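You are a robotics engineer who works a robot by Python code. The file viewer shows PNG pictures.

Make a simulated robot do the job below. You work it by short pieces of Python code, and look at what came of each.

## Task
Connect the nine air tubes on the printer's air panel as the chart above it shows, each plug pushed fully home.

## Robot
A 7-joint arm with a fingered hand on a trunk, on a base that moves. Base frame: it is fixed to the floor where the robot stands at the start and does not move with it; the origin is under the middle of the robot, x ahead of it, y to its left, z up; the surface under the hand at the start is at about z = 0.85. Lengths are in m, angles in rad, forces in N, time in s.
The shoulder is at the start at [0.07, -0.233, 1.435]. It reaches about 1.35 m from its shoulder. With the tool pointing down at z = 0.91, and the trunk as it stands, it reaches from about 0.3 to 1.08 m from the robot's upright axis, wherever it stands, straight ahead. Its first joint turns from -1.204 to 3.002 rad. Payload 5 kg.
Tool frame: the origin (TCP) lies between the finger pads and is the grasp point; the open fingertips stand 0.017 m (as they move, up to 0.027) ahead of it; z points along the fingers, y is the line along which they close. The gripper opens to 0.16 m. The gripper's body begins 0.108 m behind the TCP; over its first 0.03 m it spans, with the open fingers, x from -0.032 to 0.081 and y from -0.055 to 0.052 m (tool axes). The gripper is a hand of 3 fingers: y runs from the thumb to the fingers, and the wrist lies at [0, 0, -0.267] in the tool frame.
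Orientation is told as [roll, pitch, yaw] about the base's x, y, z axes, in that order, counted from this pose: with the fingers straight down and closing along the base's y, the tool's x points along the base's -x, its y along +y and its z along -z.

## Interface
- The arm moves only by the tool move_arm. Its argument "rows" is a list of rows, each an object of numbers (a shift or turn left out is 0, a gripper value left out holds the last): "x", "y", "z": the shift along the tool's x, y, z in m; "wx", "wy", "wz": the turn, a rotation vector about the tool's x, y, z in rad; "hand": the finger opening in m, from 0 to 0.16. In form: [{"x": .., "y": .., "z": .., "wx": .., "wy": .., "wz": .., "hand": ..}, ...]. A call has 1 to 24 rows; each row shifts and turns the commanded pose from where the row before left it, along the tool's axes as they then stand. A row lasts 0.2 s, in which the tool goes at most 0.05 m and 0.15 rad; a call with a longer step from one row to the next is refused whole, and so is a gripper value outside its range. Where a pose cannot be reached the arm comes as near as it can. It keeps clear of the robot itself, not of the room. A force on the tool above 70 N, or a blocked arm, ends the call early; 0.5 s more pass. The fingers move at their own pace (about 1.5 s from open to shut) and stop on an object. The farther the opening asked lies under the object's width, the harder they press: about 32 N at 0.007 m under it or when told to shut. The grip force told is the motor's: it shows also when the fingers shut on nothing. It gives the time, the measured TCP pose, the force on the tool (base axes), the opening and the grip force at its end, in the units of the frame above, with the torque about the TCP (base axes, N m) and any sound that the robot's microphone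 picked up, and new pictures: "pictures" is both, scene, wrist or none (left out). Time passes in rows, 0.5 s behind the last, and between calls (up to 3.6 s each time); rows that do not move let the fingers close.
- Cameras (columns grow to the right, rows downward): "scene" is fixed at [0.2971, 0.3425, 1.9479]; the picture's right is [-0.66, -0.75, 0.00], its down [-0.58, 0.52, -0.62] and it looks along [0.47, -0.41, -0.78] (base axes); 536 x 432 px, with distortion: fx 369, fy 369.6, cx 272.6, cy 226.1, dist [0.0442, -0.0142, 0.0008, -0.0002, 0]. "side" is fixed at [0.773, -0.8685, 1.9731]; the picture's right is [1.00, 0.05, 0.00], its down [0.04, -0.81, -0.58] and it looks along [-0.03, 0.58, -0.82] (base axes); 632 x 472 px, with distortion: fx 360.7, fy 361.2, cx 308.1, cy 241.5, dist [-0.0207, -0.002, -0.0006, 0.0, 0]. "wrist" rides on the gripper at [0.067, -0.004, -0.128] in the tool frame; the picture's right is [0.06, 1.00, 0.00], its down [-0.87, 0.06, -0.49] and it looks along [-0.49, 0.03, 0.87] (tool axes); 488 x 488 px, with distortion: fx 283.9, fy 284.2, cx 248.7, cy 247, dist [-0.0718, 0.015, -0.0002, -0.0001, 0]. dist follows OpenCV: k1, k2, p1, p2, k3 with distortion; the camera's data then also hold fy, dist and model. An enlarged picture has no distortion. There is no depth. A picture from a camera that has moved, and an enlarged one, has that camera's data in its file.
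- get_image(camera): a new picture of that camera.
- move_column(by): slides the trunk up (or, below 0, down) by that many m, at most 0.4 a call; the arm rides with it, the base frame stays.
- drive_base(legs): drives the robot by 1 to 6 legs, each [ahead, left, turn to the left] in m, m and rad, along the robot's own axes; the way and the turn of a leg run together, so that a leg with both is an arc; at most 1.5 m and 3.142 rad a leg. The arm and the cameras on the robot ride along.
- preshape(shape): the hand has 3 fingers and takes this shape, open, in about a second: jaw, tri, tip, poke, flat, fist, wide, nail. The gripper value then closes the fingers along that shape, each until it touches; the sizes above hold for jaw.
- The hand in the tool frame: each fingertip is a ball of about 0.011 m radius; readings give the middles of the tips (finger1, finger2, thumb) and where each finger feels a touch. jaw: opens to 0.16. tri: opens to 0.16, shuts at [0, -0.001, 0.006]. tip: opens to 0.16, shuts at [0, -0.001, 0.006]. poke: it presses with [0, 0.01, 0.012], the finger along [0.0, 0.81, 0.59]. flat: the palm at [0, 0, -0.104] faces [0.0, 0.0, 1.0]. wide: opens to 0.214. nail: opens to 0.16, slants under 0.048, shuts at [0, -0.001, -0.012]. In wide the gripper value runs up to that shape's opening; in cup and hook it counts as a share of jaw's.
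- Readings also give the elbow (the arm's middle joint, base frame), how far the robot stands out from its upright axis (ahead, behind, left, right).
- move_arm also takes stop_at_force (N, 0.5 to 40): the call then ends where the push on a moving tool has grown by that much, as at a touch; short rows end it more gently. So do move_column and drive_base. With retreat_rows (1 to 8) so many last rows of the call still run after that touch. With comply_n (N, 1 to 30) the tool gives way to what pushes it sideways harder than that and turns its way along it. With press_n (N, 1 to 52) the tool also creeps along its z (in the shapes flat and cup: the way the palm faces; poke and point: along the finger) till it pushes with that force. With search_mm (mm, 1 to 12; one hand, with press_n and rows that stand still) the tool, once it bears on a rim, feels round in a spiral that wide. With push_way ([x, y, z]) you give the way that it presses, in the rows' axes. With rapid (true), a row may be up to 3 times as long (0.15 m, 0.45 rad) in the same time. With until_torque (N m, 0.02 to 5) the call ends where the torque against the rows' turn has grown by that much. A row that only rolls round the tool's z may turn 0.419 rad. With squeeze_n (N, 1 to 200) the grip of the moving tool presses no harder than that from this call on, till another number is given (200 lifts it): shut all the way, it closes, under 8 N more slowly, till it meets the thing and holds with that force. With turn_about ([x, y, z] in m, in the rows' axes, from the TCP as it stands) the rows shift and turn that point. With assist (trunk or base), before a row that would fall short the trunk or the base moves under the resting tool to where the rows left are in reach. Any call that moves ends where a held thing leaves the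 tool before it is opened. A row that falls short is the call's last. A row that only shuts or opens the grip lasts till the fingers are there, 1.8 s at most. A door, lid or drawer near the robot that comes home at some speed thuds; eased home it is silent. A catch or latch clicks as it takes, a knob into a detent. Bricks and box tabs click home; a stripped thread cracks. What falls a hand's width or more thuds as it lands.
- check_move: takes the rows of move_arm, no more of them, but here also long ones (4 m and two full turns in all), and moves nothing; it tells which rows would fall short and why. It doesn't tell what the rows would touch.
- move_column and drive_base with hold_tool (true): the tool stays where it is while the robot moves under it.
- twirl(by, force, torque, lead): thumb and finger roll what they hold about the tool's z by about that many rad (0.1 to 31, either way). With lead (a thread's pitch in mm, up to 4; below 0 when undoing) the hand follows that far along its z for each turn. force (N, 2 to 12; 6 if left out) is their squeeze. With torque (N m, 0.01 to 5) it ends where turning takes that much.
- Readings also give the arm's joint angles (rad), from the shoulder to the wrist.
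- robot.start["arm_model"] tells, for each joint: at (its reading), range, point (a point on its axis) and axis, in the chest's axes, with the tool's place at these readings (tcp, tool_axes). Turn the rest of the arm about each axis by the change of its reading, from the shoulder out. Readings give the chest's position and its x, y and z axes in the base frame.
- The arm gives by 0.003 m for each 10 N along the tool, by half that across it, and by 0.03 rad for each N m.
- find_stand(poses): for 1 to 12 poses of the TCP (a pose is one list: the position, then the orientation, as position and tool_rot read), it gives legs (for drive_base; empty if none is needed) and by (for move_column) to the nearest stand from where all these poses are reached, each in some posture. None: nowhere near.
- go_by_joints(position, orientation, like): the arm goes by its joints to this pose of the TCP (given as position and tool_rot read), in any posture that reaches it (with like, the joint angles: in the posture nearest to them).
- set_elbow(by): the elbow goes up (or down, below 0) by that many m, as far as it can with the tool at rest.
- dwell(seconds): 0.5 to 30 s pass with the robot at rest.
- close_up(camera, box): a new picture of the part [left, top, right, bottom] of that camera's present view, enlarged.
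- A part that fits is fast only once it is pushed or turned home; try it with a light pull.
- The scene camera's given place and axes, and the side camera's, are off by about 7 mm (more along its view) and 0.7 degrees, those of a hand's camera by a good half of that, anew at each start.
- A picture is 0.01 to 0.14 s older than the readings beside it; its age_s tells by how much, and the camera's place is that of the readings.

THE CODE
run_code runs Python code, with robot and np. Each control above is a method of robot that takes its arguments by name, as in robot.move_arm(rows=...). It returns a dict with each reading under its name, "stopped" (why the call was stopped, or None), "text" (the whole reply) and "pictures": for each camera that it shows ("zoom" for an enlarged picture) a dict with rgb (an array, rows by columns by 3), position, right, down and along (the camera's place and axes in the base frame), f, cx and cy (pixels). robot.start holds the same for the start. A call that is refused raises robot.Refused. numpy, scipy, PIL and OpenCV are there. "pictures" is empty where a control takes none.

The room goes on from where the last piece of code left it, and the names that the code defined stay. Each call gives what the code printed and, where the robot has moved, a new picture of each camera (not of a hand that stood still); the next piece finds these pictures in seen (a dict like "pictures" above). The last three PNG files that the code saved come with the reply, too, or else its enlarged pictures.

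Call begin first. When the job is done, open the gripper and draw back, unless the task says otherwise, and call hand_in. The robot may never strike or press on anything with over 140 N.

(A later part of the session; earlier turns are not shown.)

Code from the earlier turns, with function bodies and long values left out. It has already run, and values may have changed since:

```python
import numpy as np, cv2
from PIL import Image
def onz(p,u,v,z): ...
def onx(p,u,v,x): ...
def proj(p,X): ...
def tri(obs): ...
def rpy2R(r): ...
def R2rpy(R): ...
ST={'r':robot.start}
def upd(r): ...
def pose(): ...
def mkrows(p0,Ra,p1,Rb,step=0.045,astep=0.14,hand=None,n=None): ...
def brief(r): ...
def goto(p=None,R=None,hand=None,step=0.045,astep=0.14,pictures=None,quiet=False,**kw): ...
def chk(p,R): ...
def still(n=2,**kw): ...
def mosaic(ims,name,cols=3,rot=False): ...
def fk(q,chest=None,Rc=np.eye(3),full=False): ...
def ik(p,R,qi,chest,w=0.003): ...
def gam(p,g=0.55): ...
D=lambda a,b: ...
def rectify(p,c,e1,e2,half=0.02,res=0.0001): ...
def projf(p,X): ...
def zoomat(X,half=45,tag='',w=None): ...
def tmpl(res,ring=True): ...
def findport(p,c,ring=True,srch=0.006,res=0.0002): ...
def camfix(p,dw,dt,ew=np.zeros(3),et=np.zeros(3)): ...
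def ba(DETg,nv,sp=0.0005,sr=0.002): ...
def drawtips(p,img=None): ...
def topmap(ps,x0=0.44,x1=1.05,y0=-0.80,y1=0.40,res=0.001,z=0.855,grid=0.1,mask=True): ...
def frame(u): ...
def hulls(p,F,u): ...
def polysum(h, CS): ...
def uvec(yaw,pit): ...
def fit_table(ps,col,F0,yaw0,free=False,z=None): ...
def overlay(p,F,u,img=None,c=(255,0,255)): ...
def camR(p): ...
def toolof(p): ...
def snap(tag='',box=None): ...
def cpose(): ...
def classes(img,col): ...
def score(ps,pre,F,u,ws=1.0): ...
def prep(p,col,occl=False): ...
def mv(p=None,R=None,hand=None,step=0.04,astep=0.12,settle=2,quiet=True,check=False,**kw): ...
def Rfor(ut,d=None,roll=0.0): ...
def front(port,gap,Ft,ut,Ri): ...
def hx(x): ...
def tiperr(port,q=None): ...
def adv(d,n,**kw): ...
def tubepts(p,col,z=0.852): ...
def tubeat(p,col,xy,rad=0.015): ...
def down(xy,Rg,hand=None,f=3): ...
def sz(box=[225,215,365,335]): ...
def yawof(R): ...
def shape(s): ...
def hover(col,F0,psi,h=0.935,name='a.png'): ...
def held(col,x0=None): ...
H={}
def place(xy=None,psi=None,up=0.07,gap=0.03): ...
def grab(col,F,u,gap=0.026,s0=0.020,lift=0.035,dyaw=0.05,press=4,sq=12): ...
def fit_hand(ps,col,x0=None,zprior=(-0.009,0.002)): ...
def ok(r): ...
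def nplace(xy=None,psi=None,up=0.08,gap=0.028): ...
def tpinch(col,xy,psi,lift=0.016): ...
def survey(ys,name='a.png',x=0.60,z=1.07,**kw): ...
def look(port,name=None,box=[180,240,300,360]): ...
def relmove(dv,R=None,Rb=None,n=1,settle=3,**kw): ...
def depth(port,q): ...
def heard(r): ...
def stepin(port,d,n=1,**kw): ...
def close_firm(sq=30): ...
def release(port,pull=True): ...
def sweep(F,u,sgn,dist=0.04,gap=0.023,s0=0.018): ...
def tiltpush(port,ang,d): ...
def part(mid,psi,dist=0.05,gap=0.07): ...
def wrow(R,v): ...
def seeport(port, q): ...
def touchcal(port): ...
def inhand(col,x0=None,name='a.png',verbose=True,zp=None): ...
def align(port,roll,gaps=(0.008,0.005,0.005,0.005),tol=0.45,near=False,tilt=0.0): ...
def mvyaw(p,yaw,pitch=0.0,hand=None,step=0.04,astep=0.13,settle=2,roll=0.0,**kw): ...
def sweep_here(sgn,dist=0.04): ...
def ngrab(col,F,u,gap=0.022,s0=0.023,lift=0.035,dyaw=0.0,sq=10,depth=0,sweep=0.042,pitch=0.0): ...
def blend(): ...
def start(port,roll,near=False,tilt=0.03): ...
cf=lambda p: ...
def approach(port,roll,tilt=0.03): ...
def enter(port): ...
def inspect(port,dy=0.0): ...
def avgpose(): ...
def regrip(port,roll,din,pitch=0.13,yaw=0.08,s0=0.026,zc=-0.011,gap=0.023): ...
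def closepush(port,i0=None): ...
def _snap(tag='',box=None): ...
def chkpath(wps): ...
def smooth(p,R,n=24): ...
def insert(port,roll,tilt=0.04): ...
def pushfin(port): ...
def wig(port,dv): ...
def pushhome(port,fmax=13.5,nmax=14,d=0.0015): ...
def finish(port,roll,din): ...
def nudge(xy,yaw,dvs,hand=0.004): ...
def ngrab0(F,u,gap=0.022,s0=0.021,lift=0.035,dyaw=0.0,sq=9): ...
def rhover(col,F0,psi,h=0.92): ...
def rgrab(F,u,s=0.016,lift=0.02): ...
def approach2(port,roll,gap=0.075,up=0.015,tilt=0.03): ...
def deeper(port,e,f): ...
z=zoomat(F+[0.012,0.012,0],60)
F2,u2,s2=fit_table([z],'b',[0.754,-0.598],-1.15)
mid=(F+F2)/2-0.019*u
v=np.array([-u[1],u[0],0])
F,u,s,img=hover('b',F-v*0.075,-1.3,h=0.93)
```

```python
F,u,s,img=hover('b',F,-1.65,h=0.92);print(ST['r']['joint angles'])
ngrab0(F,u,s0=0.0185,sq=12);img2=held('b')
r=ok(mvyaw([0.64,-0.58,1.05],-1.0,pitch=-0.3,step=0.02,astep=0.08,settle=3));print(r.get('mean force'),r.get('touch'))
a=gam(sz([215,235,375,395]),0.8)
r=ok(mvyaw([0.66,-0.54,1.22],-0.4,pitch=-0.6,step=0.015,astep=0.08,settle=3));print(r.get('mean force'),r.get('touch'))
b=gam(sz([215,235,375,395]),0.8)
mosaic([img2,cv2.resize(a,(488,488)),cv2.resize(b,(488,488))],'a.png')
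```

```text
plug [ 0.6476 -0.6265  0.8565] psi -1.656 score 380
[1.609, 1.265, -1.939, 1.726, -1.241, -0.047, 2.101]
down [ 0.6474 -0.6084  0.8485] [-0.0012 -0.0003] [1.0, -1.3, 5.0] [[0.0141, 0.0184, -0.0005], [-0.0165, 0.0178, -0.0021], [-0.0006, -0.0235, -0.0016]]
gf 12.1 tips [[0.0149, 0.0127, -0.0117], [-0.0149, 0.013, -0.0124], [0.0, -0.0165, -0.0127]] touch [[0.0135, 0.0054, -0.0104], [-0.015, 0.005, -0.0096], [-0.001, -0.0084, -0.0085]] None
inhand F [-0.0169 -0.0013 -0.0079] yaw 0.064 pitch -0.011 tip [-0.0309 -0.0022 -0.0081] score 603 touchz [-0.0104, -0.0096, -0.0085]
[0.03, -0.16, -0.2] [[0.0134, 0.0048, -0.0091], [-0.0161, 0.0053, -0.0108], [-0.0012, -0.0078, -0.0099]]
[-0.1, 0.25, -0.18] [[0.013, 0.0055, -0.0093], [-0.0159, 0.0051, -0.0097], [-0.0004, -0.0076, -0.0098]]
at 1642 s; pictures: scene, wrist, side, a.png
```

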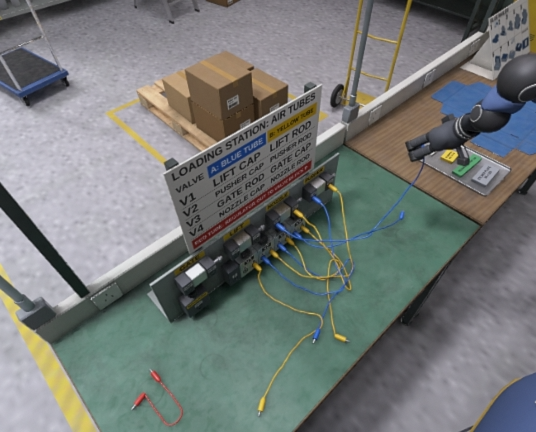

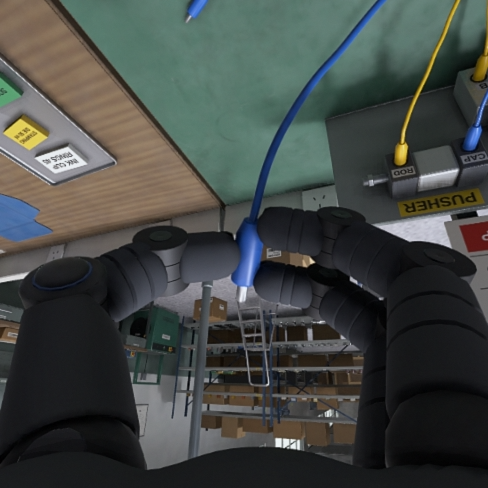

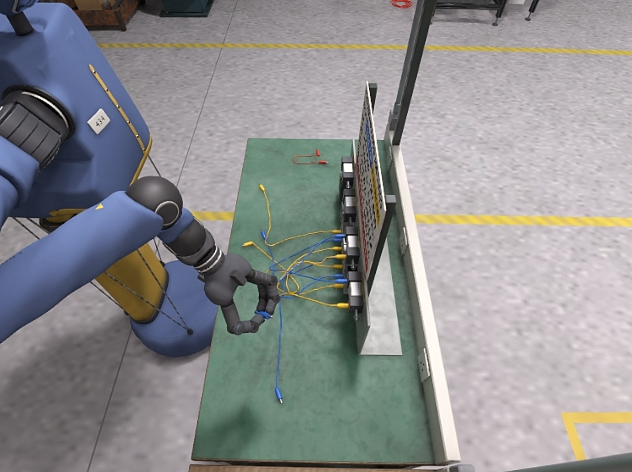

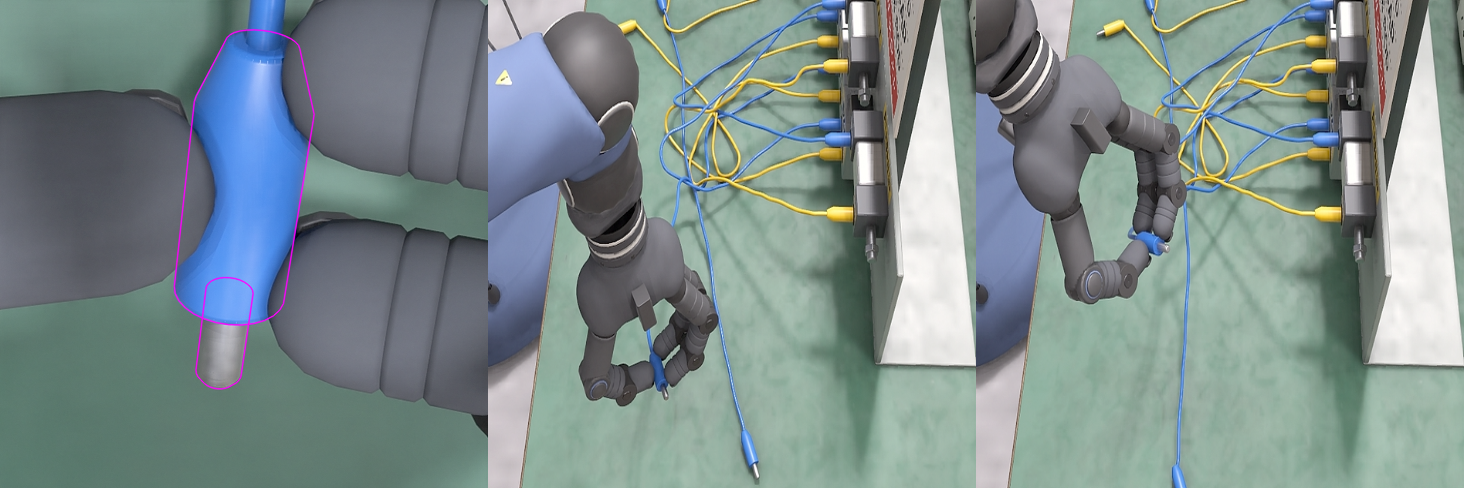

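```python
ims=[]
for p,yw,pt in [([0.68,-0.52,1.32],-0.2,-0.75),([0.70,-0.50,1.42],-0.1,-0.85)]:
    r=ok(mvyaw(p,yw,pitch=pt,step=0.012,astep=0.08,settle=4));print(r.get('mean force'),r.get('touch'),heard(r))
    ims.append(cv2.resize(gam(robot.close_up(camera='scene',box=[280,120,440,300])['pictures']['zoom'],0.8),(488,549)))
    if np.linalg.norm(r['mean force'])>2.5: break
Image.fromarray(np.hstack(ims)).save('a.png')
```

```text
[0.4, 0.14, 0.08] [[0.0123, 0.0052, -0.0092], [-0.0146, 0.0052, -0.0104], [-0.0009, -0.0078, -0.0097]] []
[-0.03, -0.07, -0.15] [[0.0134, 0.0054, -0.0098], [-0.0149, 0.0048, -0.0101], [-0.0018, -0.008, -0.0094]] []
at 1650 s; pictures: scene, wrist, side, a.png
```

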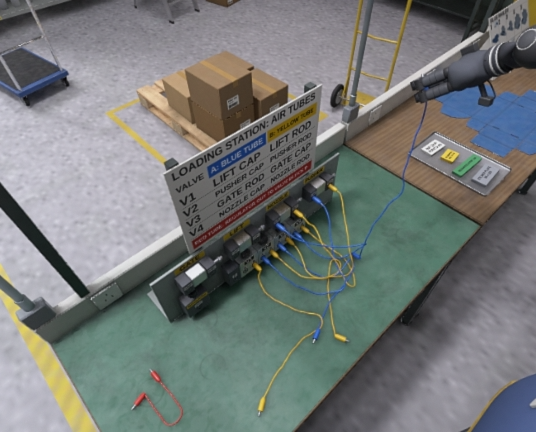

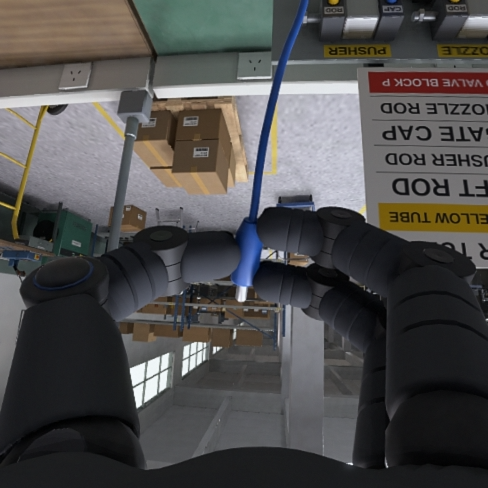

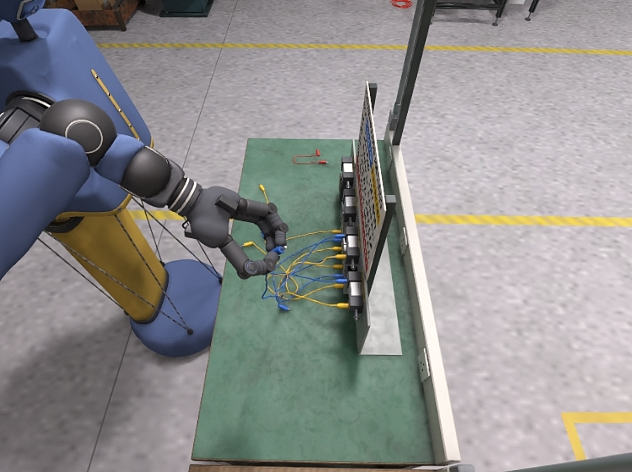

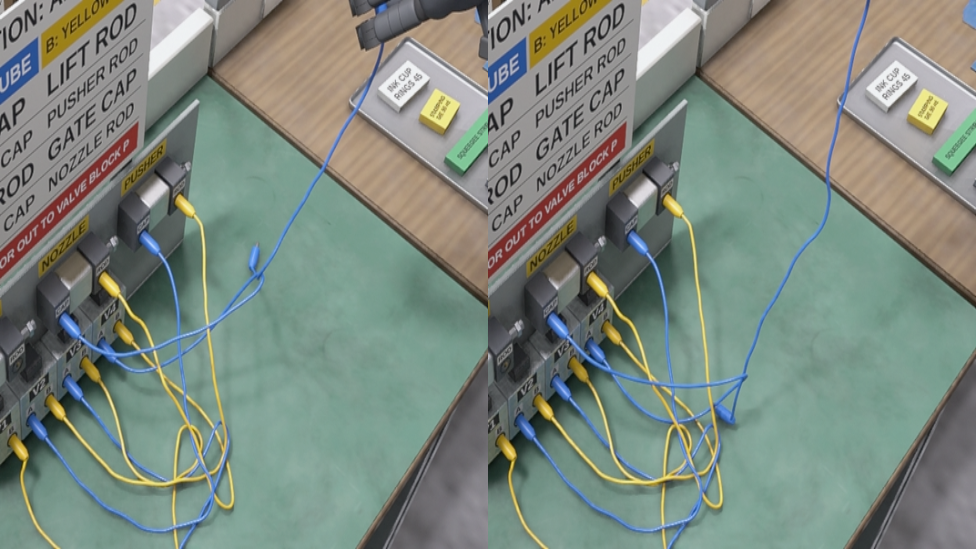

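```python
ims=[]
for p,yw,pt in [([0.70,-0.46,1.50],0,-0.92),([0.70,-0.44,1.57],0,-1.0),([0.70,-0.44,1.63],0,-1.05)]:
    r=ok(mvyaw(p,yw,pitch=pt,step=0.008,astep=0.06,settle=4));print(r.get('mean force'),r.get('touch'),heard(r))
    ims.append(cv2.resize(gam(robot.close_up(camera='scene',box=[280,120,440,300])['pictures']['zoom'],0.8),(488,549)))
    if np.linalg.norm(r['mean force'])>2.5: break
Image.fromarray(np.hstack(ims)).save('a.png')
```

```text
[-0.24, 0.22, -0.49] [[0.0125, 0.0045, -0.0099], [-0.0152, 0.0046, -0.0099], [-0.0004, -0.0068, -0.0097]] []
[0.13, -0.14, -0.45] [[0.0127, 0.0045, -0.0102], [-0.0153, 0.0049, -0.0107], [-0.0001, -0.0068, -0.0101]] []
[-0.06, 0.33, -0.28] [[0.0133, 0.0054, -0.0093], [-0.0151, 0.0044, -0.0104], [-0.0016, -0.0066, -0.0101]] []
at 1665 s; pictures: scene, wrist, side, a.png
```

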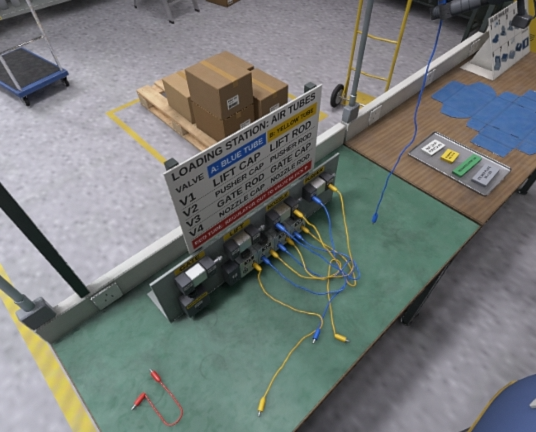

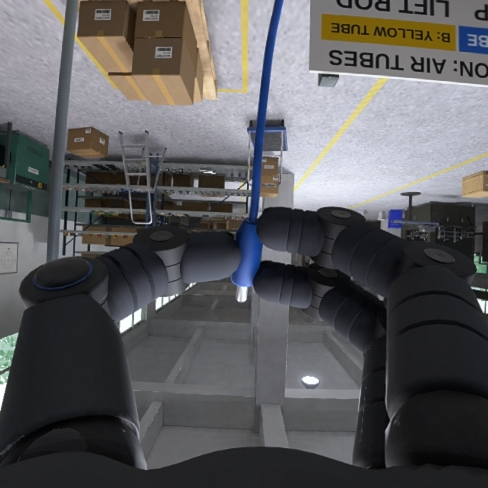

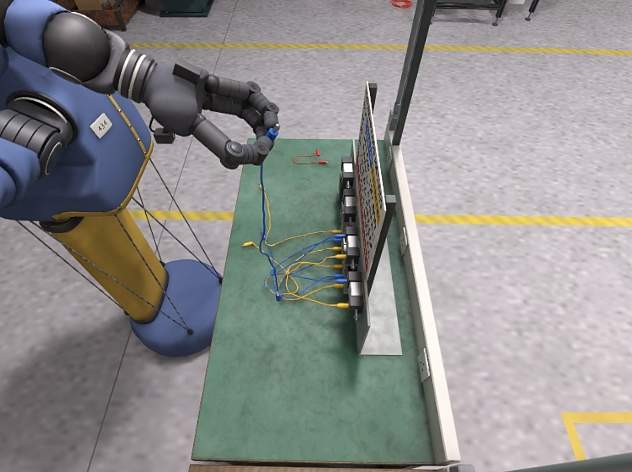

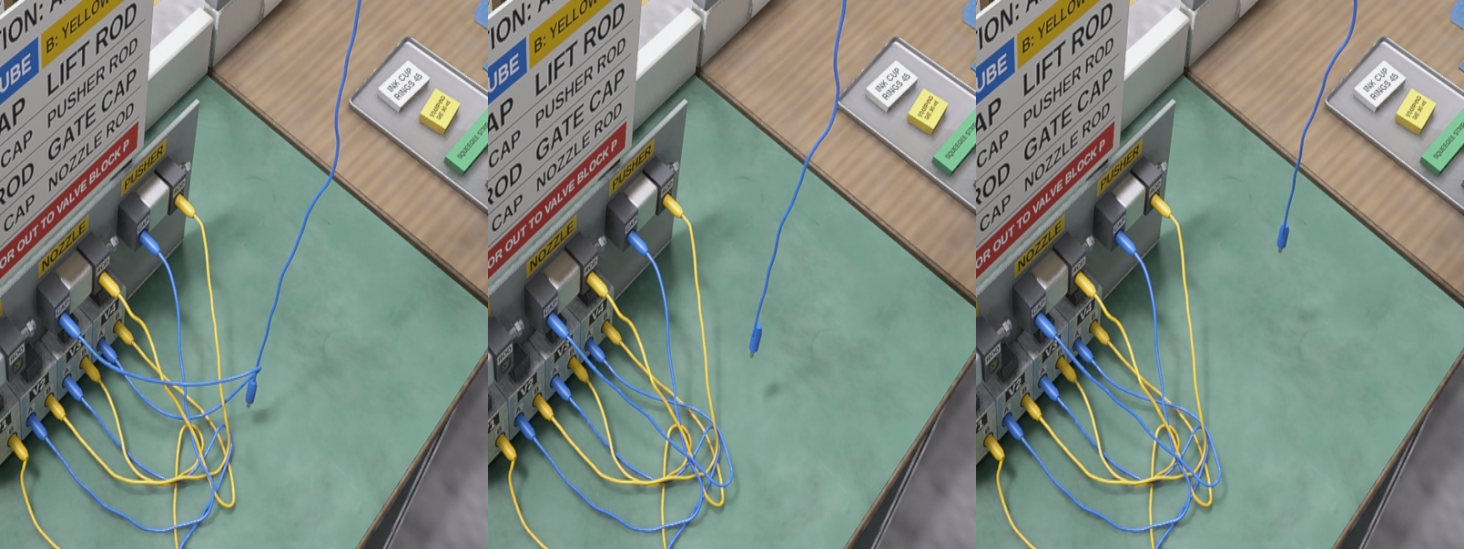

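```python
print(chkpath([([0.70,-0.1,1.62],[0,-1.0,0]),([0.62,0.33,1.54],[0,-0.9,0]),([0.60,0.34,1.44],[0,-0.85,0]),([0.60,0.15,1.27],[0,-0.6,0]),([0.63,0.04,1.1],[0,-0.3,0])]))
smooth([0.70,-0.1,1.62],rpy2R([0,-1.0,0]))
smooth([0.62,0.31,1.55],rpy2R([0,-0.9,0]))
```

```text
would fall short: row 9, 10, 11, 12 (row 9: the arm would meet the robot's body; short by 0.016 m and 0.0 rad; another posture of the arm reaches the last pose; with assist the robot looks for a place from which the rows are in reach)
fingertips at the last pose, as now bent (base frame): [[0.614, 0.053, 1.11], [0.642, 0.053, 1.119], [0.628, 0.024, 1.115]]
[2.683, 0.571, -1.874, 2.208, -1.319, -0.068, 1.611] [0.3002, -0.5026, 1.8728] []
[2.686, -0.192, -1.756, 1.808, -1.304, 0.141, 2.002] [0.3178, -0.0915, 1.9207] []
at 1683 s; pictures: scene, wrist, side
```

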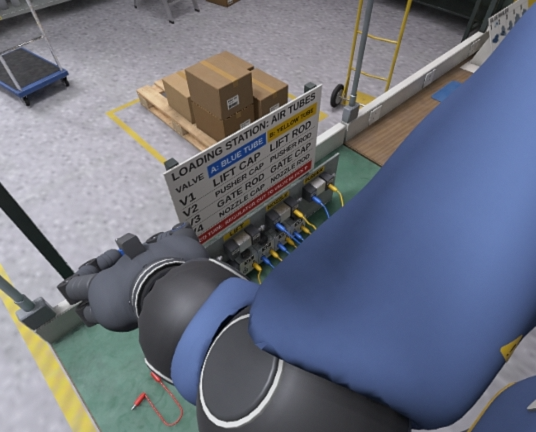

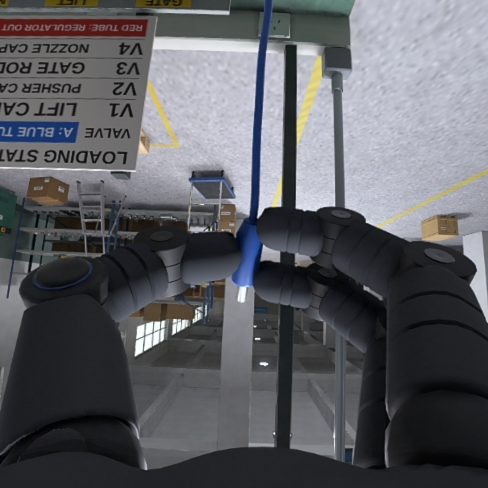

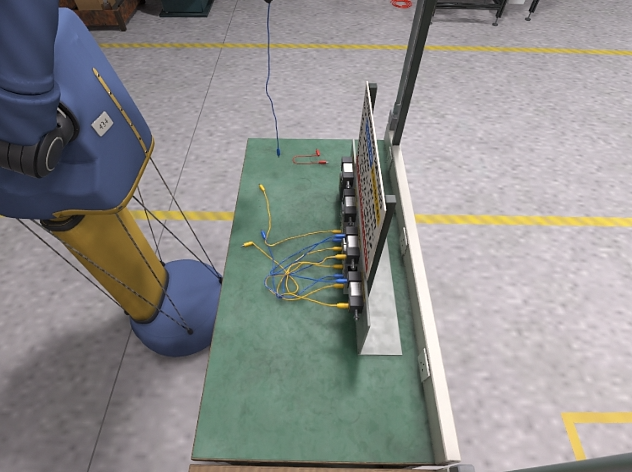

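```python
wps=[([0.625,0.30,1.46],[0,-0.7,0]),([0.615,0.16,1.33],[0,-0.5,0]),([0.63,0.05,1.15],[0,-0.25,0]),([0.70,0.04,0.98],[0,0,0])]
t=chkpath(wps);print(t)
if 'would fall short' not in t:
    for p,e in wps: r=ok(mv(p,rpy2R(e),step=0.018,astep=0.06,settle=1))
    Fw,psi=nplace([0.745,0.055],psi=-0.1)
    F,u,s,img=hover('b',Fw,psi,h=0.92)
```

```text
every row is in reach
fingertips at the last pose, as now bent (base frame): [[0.685, 0.056, 0.99], [0.715, 0.056, 0.99], [0.7, 0.027, 0.992]]
placed [0.7445 0.053  0.8502] [0.7612 0.0499 0.8581] -0.16732098600563
plug [0.7619 0.0481 0.8565] psi -0.081 score 382
at 1707 s; pictures: scene, wrist, side, a.png
```

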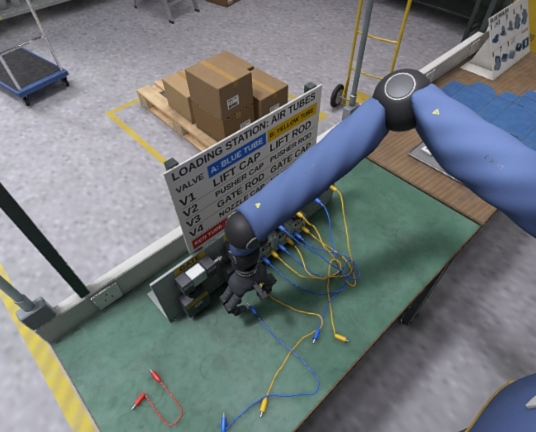

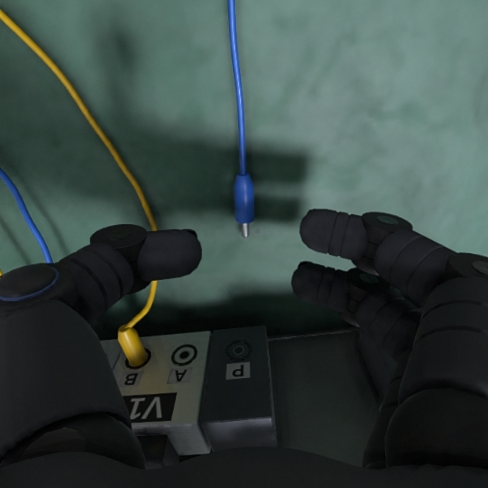

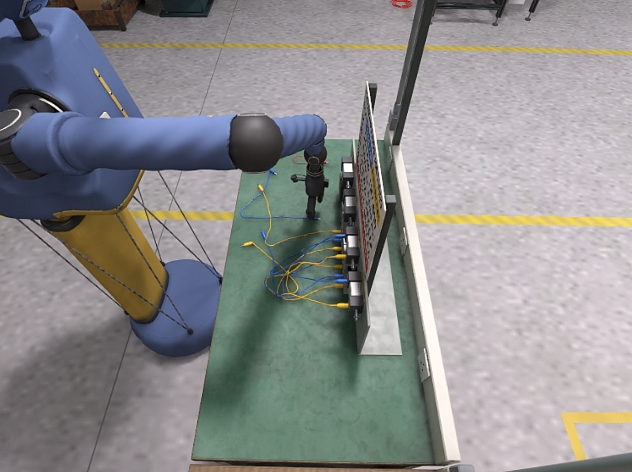

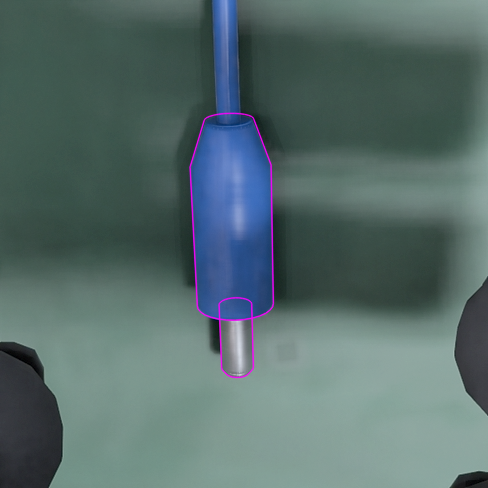

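```python
ngrab0(F,u,s0=0.022,sq=9);img2=held('b')
if -0.0255<H['Ft'][0]<-0.0198 and abs(H['x'][4])<5:
    img3=approach2('V1A',-0.4,gap=0.07)
    mosaic([img2,img3],'c.png',cols=2)
    insert('V1A',-0.4,tilt=0.06)
else: mosaic([img2],'a.png',cols=1)
```

```text
down [0.7382 0.0506 0.8487] [-0.0018  0.0012] [0.0, 0.6, 4.8] [[0.0171, 0.0186, -0.0009], [-0.0138, 0.0166, -0.0009], [-0.0001, -0.0231, -0.0015]]
  again [0.7389 0.0494 0.8475] [-0.0011  0.    ]
gf 8.6 tips [[0.0156, 0.0093, -0.0116], [-0.0156, 0.0141, -0.0123], [0.0007, -0.0165, -0.0134]] touch [[0.01, 0.0022, -0.0103], [-0.0151, 0.0061, -0.0097], [-0.0012, -0.0068, -0.0104]] None
inhand F [-0.0246 -0.0009 -0.0074] yaw 0.025 pitch -0.004 tip [-0.0386 -0.0012 -0.0074] score 559 touchz [-0.0103, -0.0097, -0.0104]
[1.775, -0.042, -2.325, 1.566, -1.222, 0.168, 1.492] [0.0, -0.4, -1.7]
inhand F [-0.0233 -0.0011 -0.0088] yaw 0.047 pitch -0.002 tip [-0.0373 -0.0018 -0.0088] score 566 touchz [-0.0102, -0.0099, -0.011]
blend dz -0.5
tip [-13.99   1.79  -0.5 ] off [-0.1 -0.2 -0.1] sc 0.91 dir [ 0.998 -0.004  0.07 ] [0.24, -0.08, -0.25]
tip [-7.36 -0.58 -1.98] off [-0.4 -0.1 -0.4] sc 0.90 dir [0.998 0.002 0.058] [0.02, 0.02, -0.01]
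tip [-4.96  0.61  0.18] off [-0.5 -0.6 -0.3] sc 0.88 dir [0.998 0.001 0.056] [0.25, 0.03, 0.43]
d [ 2.5  0.2 -0.4] F [-1.83, 0.23, 0.43] T [-0.01, -0.05, 0.02] gf 9.6  []
deeper [ 5.4 -0.3 -0.1] [-4.52, 0.41, 0.57] [-0.01, -0.06, 0.0] 9.0
deeper [ 5.4 -0.4 -0.2] [-4.97, -0.04, 0.86] [-0.02, -0.04, 0.02] 9.2
deeper [ 5.6 -0.2 -0.4] [-5.4, -0.23, 0.65] [0.03, -0.1, 0.04] 9.5
deeper [7.5 1.3 1.1] [-3.75, -0.07, 0.0] [-0.01, -0.07, 0.02] 9.2
regrip pose [ 7.5 -1.2 -0.5] [0.1, 0.26, 0.19] [None, None, [-0.0016, -0.0326, -0.0038]]
closed [-0.3, -0.04, 0.04] [0.0, 0.0, 0.0] 18.0 [[0.0151, 0.0067, -0.0117], [-0.0152, 0.0148, -0.0131], [0.0003, -0.0157, -0.0135]] [[0.0066, 0.0041, -0.012], [-0.0149, 0.0059, -0.0117], [-0.0014, -0.0071, -0.0121]]
d [ 7.9 -0.1 -0.1] F [-4.3  0.2  0.2] T [0.03, -0.01, 0.03] gf 25.8  []
d [ 8.3 -0.2 -0.6] F [-5.2  0.5  0.8] T [0.03, -0.06, 0.02] gf 26.1  []
d [ 8.7 -0.1 -1.3] F [-7.   1.   0.1] T [0.01, -0.09, 0.06] gf 25.9  []
d [ 9.  -0.8 -0.7] F [-9.1  1.8 -0.7] T [0.06, -0.05, 0.06] gf 25.7  []
d [10.3 -0.7 -0.1] F [-11.3   0.3  -0.1] T [-0.01, -0.14, 0.06] gf 25.6  []
d [12.7  0.7 -0.1] F [-9.5  0.1  0.4] T [0.0, -0.09, 0.05] gf 26.1  ['heard: snap']
d [14.   0.9  0.1] F [-13.2  -0.6   0.8] T [0.02, -0.13, 0.11] gf 25.8  []
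d [14.1  1.  -0.2] F [-16.5  -2.2   3.3] T [0.06, -0.19, 0.08] gf 26.0  []
snapped True
d [13.7  0.8  0.2] F [-2.86, 0.3, 0.59] T [0.0, 0.0, 0.05] gf 26.1  []
d [13.4  1.   0.2] F [0.53, -0.27, 1.25] T [0.01, 0.02, 0.01] gf 18.2  []
d [12.4  0.3 -0.8] F [3.88, 0.35, 1.01] T [-0.04, 0.03, 0.01] gf 26.1  []
at 1755 s; pictures: scene, wrist, side, c.png, b.png, a.png
```

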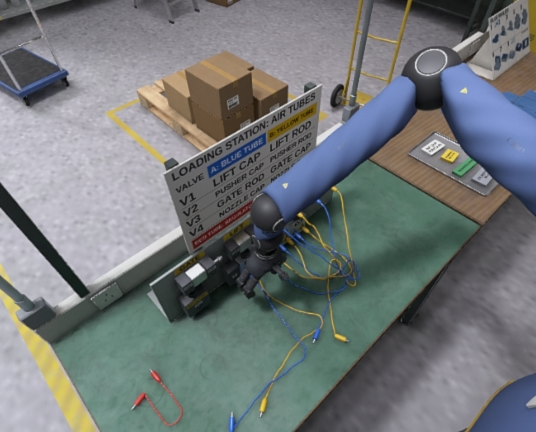

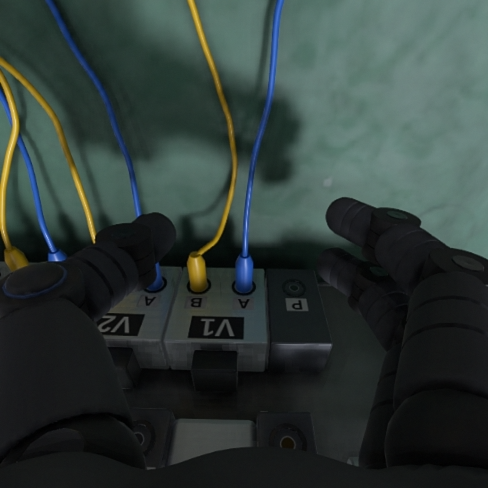

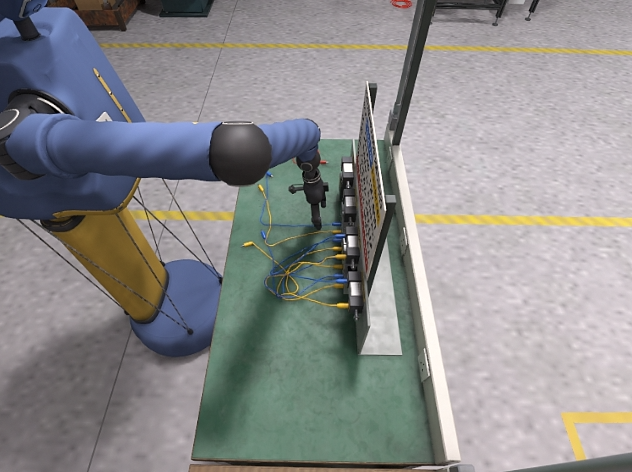

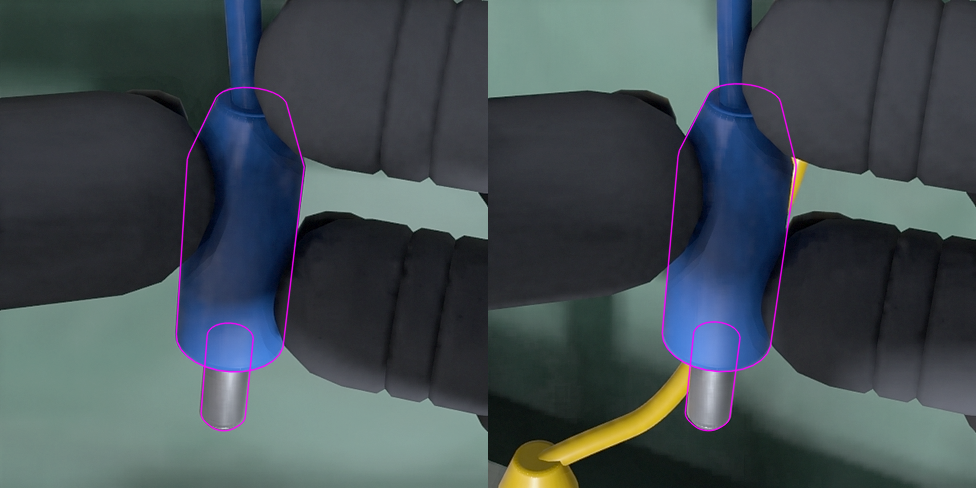

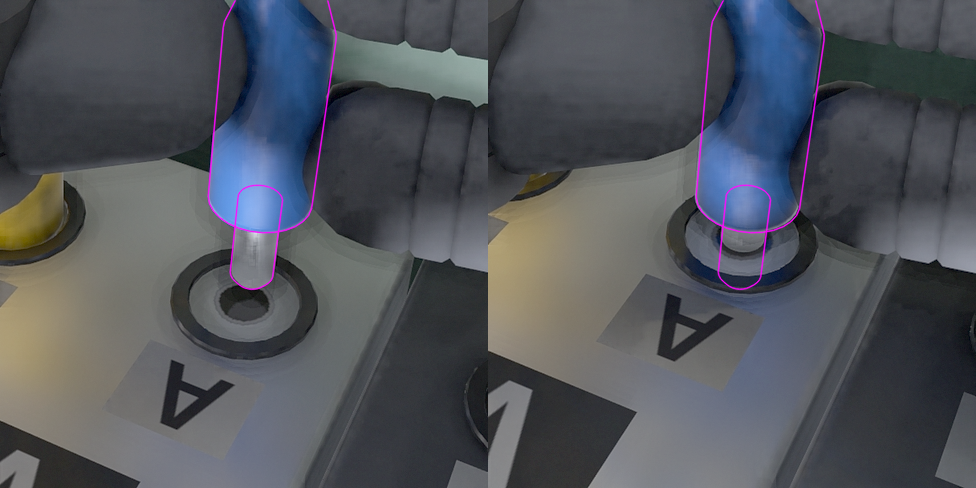

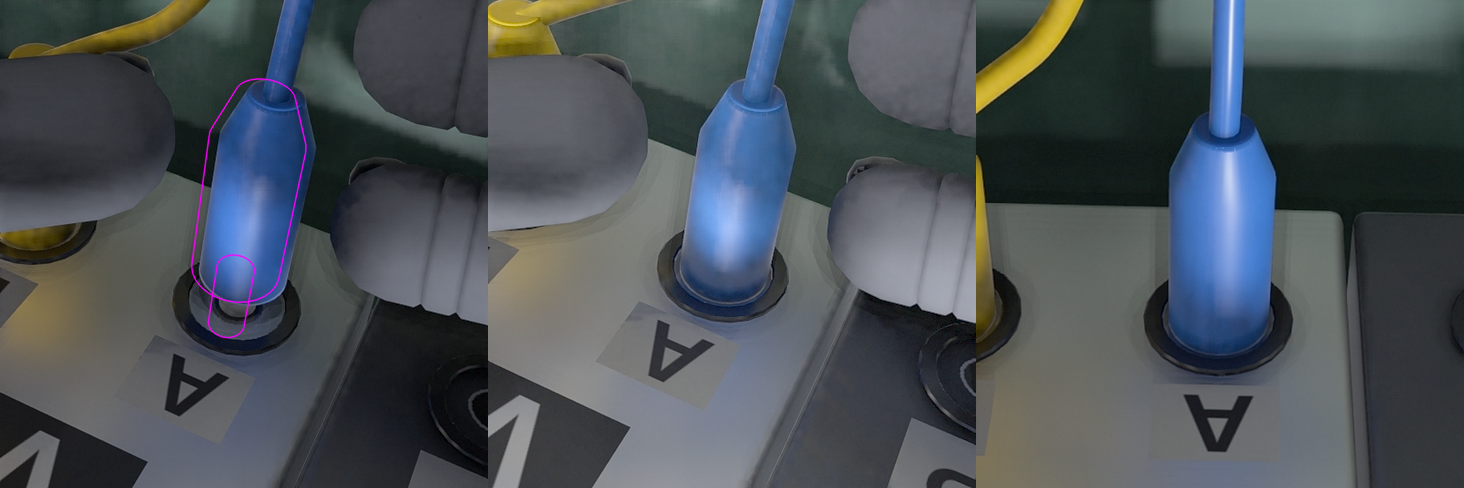

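```python
ok(mvyaw([0.72,0.05,0.99],0,pitch=0.0,hand=0.045,settle=0))
ok(mvyaw([0.72,0.33,0.99],0,pitch=0.0,hand=0.045,settle=0))
F,u,s,img=hover('r',[0.793,0.38],0.0,h=0.92)
```

```text
plug [0.7907 0.3812 0.8565] psi 0.080 score 381
at 1761 s; pictures: scene, wrist, side, a.png
```

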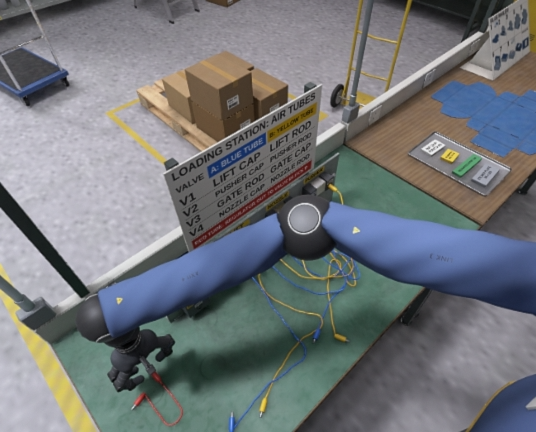

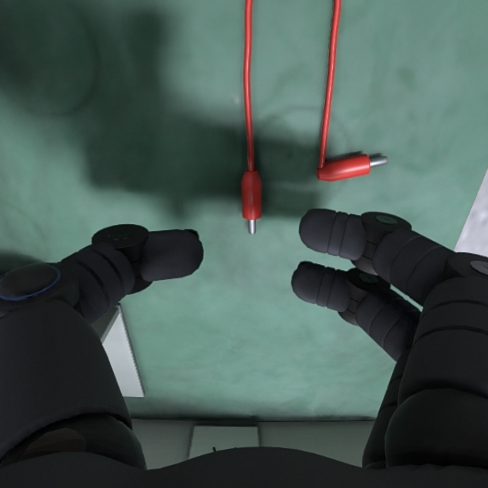

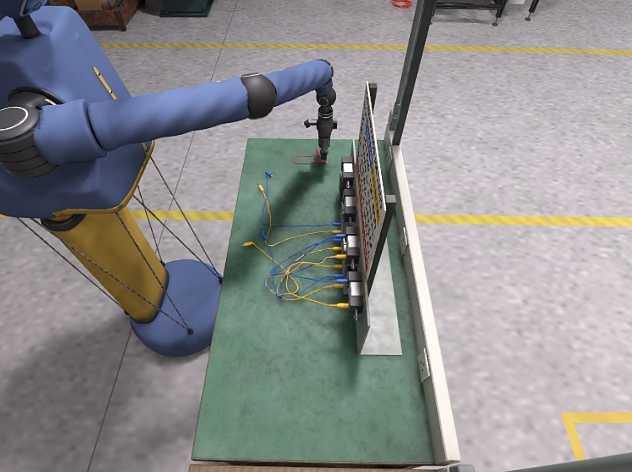

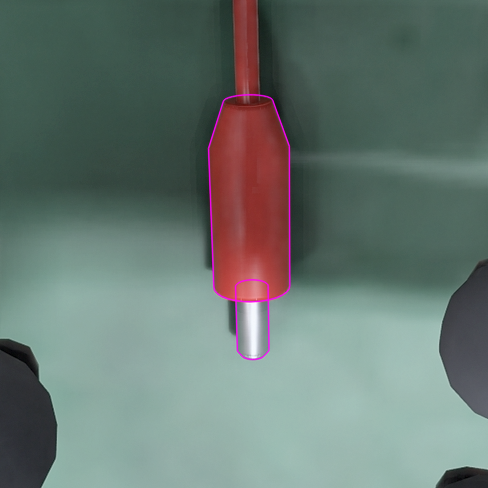

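```python
sweep(F,u,-1,dist=0.06)
F,u,s,img=hover('r',F+[-0.003,-0.052,0],-0.2,h=0.92)
if s>250:
    ngrab0(F,u,s0=0.0205,sq=9,lift=0.02);img2=held('r');mosaic([img,img2],'a.png',cols=2)
```

```text
sweep at [0.7728 0.3798 0.8524] [[0.0138, 0.0512, -0.0081], None, None] stopped in row 8: the force on the tool changed by as much as was asked; the commanded pose now lies on the row's line, as far along as the tool got
plug [0.7967 0.3263 0.8565] psi -0.091 score 355
down [0.7769 0.3283 0.8485] [0.0006 0.0007] [0.1, 0.7, 3.0] [[0.0151, 0.0205, -0.0012], [-0.0144, 0.0193, -0.0019], [0.0001, -0.0232, -0.0007]]
gf 8.4 tips [[0.0153, 0.0134, -0.0118], [-0.0153, 0.0128, -0.0114], [-0.0002, -0.0148, -0.0133]] touch [[0.0132, 0.0044, -0.0107], [-0.0138, 0.0052, -0.0105], [-0.0013, -0.0056, -0.01]] None
inhand F [-0.0194 -0.0013 -0.0079] yaw 0.104 pitch -0.007 tip [-0.0333 -0.0028 -0.008 ] score 574 touchz [-0.0107, -0.0105, -0.01]
at 1782 s; pictures: scene, wrist, side, a.png
```

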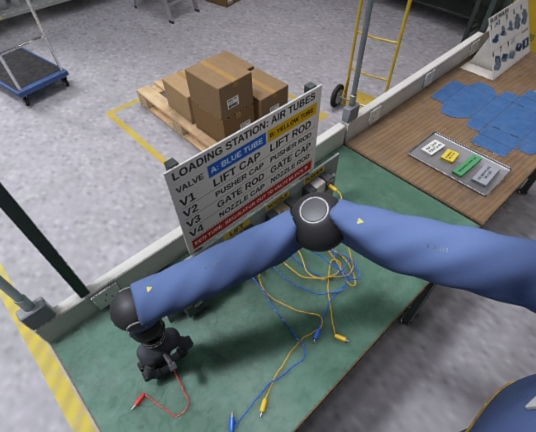

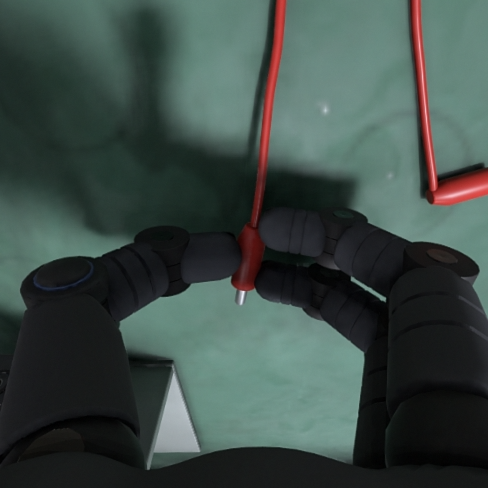

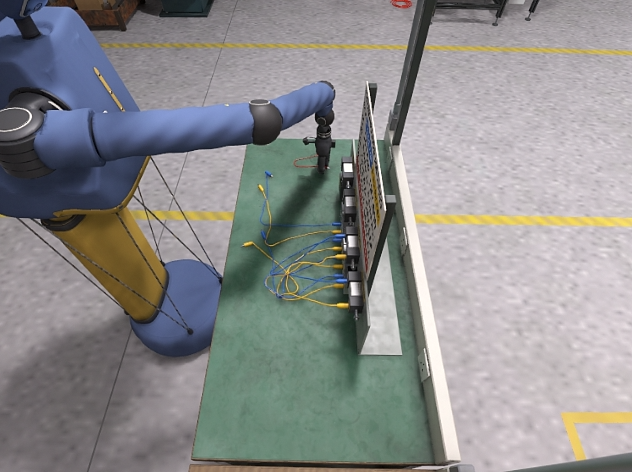

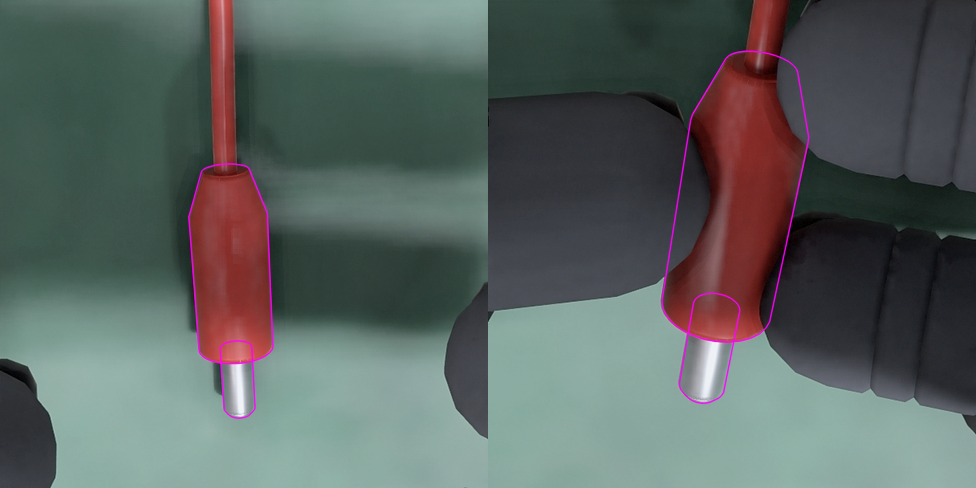

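```python
ok(mvyaw([0.69,0.22,0.875],-0.5,step=0.015,settle=0))
ok(mvyaw([0.66,0.11,0.875],-0.7,step=0.015,settle=0))
ok(mvyaw([0.69,0.07,0.875],-0.6,step=0.015,settle=0))
Fw,psi=nplace([0.745,0.075],psi=-0.4)
F,u,s,img=hover('r',Fw,psi,h=0.92)
```

```text
placed [0.7454 0.0752 0.8494] [0.7626 0.0663 0.8574] -0.5096054953450053
plug [0.7632 0.067  0.8565] psi -0.502 score 381
at 1797 s; pictures: scene, wrist, side, a.png
```

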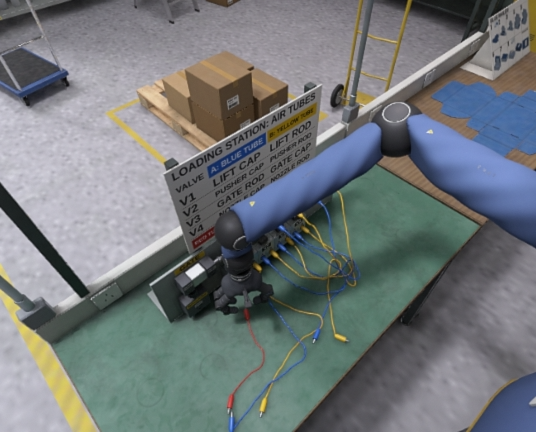

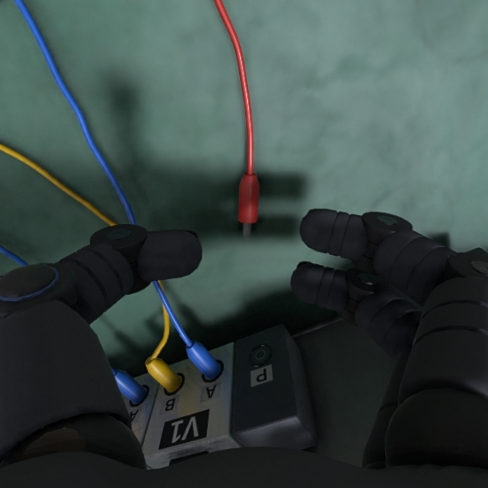

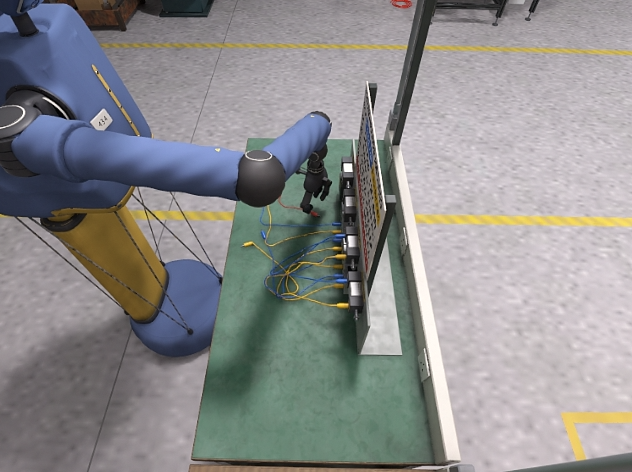

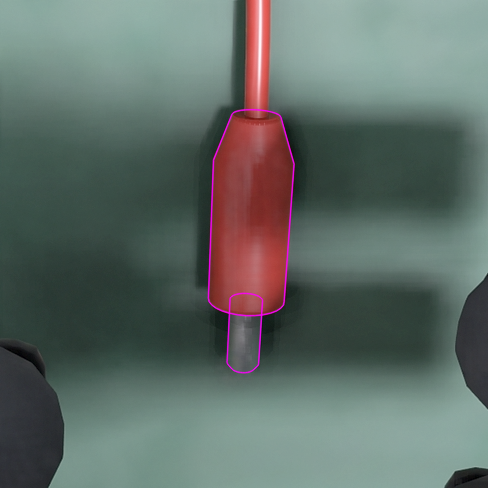

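```python
ngrab0(F,u,s0=0.022,sq=9);img2=held('r')
if -0.0255<H['Ft'][0]<-0.0198 and abs(H['x'][4])<5:
    img3=approach2('P',-0.4,gap=0.07)
    mosaic([img2,img3],'c.png',cols=2)
    insert('P',-0.4,tilt=0.06)
else: mosaic([img2],'a.png',cols=1)
```

```text
down [0.7451 0.0792 0.8485] [0.0014 0.0021] [0.0, 1.5, 2.9] [[0.0124, 0.0182, -0.0009], [-0.0162, 0.0179, -0.0012], [0.0006, -0.0243, -0.0007]]
gf 8.9 tips [[0.0155, 0.0118, -0.0126], [-0.015, 0.0125, -0.0124], [-0.0002, -0.0165, -0.0135]] touch [[0.0125, 0.0041, -0.0103], [-0.014, 0.0035, -0.0102], [-0.001, -0.0074, -0.0114]] None
inhand F [-0.0213 -0.0022 -0.0073] yaw 0.085 pitch -0.003 tip [-0.0352 -0.0034 -0.0074] score 574 touchz [-0.0103, -0.0102, -0.0114]
[1.728, -0.086, -2.272, 1.484, -1.276, 0.166, 1.412] [-0.4, -0.4, -0.6]
inhand F [-0.0215 -0.0024 -0.0074] yaw 0.094 pitch -0.022 tip [-0.0354 -0.0037 -0.0077] score 580 touchz [-0.0103, -0.01, -0.0112]
blend dz -1.4
tip [-16.32   0.59   0.6 ] off [-0.6  0.4 -0.8] sc 0.83 dir [0.998 0.002 0.063] [-0.01, 0.19, -0.45]
tip [-6.81  1.26  0.24] off [-0.   0.6 -0.2] sc 0.75 dir [0.998 0.001 0.055] [0.12, 0.17, 0.01]
tip [-4.07  0.53 -0.32] off None sc 0.66 dir [0.998 0.001 0.061] [-0.41, -0.14, -0.33]
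d [ 1.6 -0.1 -0.1] F [-1.23, -0.24, -0.46] T [0.01, -0.04, 0.01] gf 9.3  []
deeper [2.5 0.2 0.3] [-2.79, -0.14, 0.24] [-0.02, -0.05, -0.01] 8.9
deeper [3.8 0.6 1.2] [-3.38, 0.0, -0.19] [0.03, -0.02, 0.0] 8.4
deeper [6.5 0.7 1.8] [-5.11, -0.44, 0.74] [0.04, -0.28, 0.08] 9.2
deeper [ 7.  -0.1  1.4] [-6.66, -0.07, -1.52] [-0.05, -0.3, 0.13] 9.0
regrip pose [ 7.3  0.4 -1.2] [0.01, 0.01, 0.31] None
closed [-0.31, 0.45, -0.08] [0.0, 0.0, 0.03] 17.6 [[0.015, 0.0073, -0.012], [-0.0155, 0.0134, -0.0116], [-0.0005, -0.016, -0.0144]] [[0.0069, 0.004, -0.0122], [-0.0145, 0.0057, -0.0105], [0.0008, -0.0085, -0.0123]]
d [ 7.4  0.6 -0.6] F [-3.   0.9  0. ] T [-0.05, 0.02, 0.09] gf 26.1  []
d [ 8.7 -0.5 -1.4] F [-6.8  2.1 -0.2] T [0.0, -0.11, 0.12] gf 25.8  []
d [ 9.7 -0.7 -0.6] F [-10.5   2.2   0. ] T [-0.02, -0.11, 0.12] gf 26.0  []
d [11.8 -0.6 -0.2] F [-9.1  1.  -0.1] T [-0.01, -0.1, 0.07] gf 25.8  []
d [13.7 -0.8 -1.1] F [-8.7  0.9 -0.5] T [0.0, -0.13, 0.06] gf 25.7  ['heard: snap']
d [14.  -0.4 -1. ] F [-10.1   1.    0.2] T [-0.02, -0.1, 0.1] gf 26.0  []
d [14.1 -0.1 -0.7] F [-14.3   0.1  -1.7] T [-0.04, -0.13, 0.08] gf 25.9  []
snapped True
d [13.7 -0.3 -0.6] F [-2.22, 0.64, -1.72] T [-0.03, -0.01, 0.06] gf 25.6  []
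d [14.   0.1  1.3] F [2.49, 1.58, -1.86] T [-0.02, 0.06, 0.08] gf 25.6  []
at 1844 s; pictures: scene, wrist, side, c.png, b.png, a.png
```

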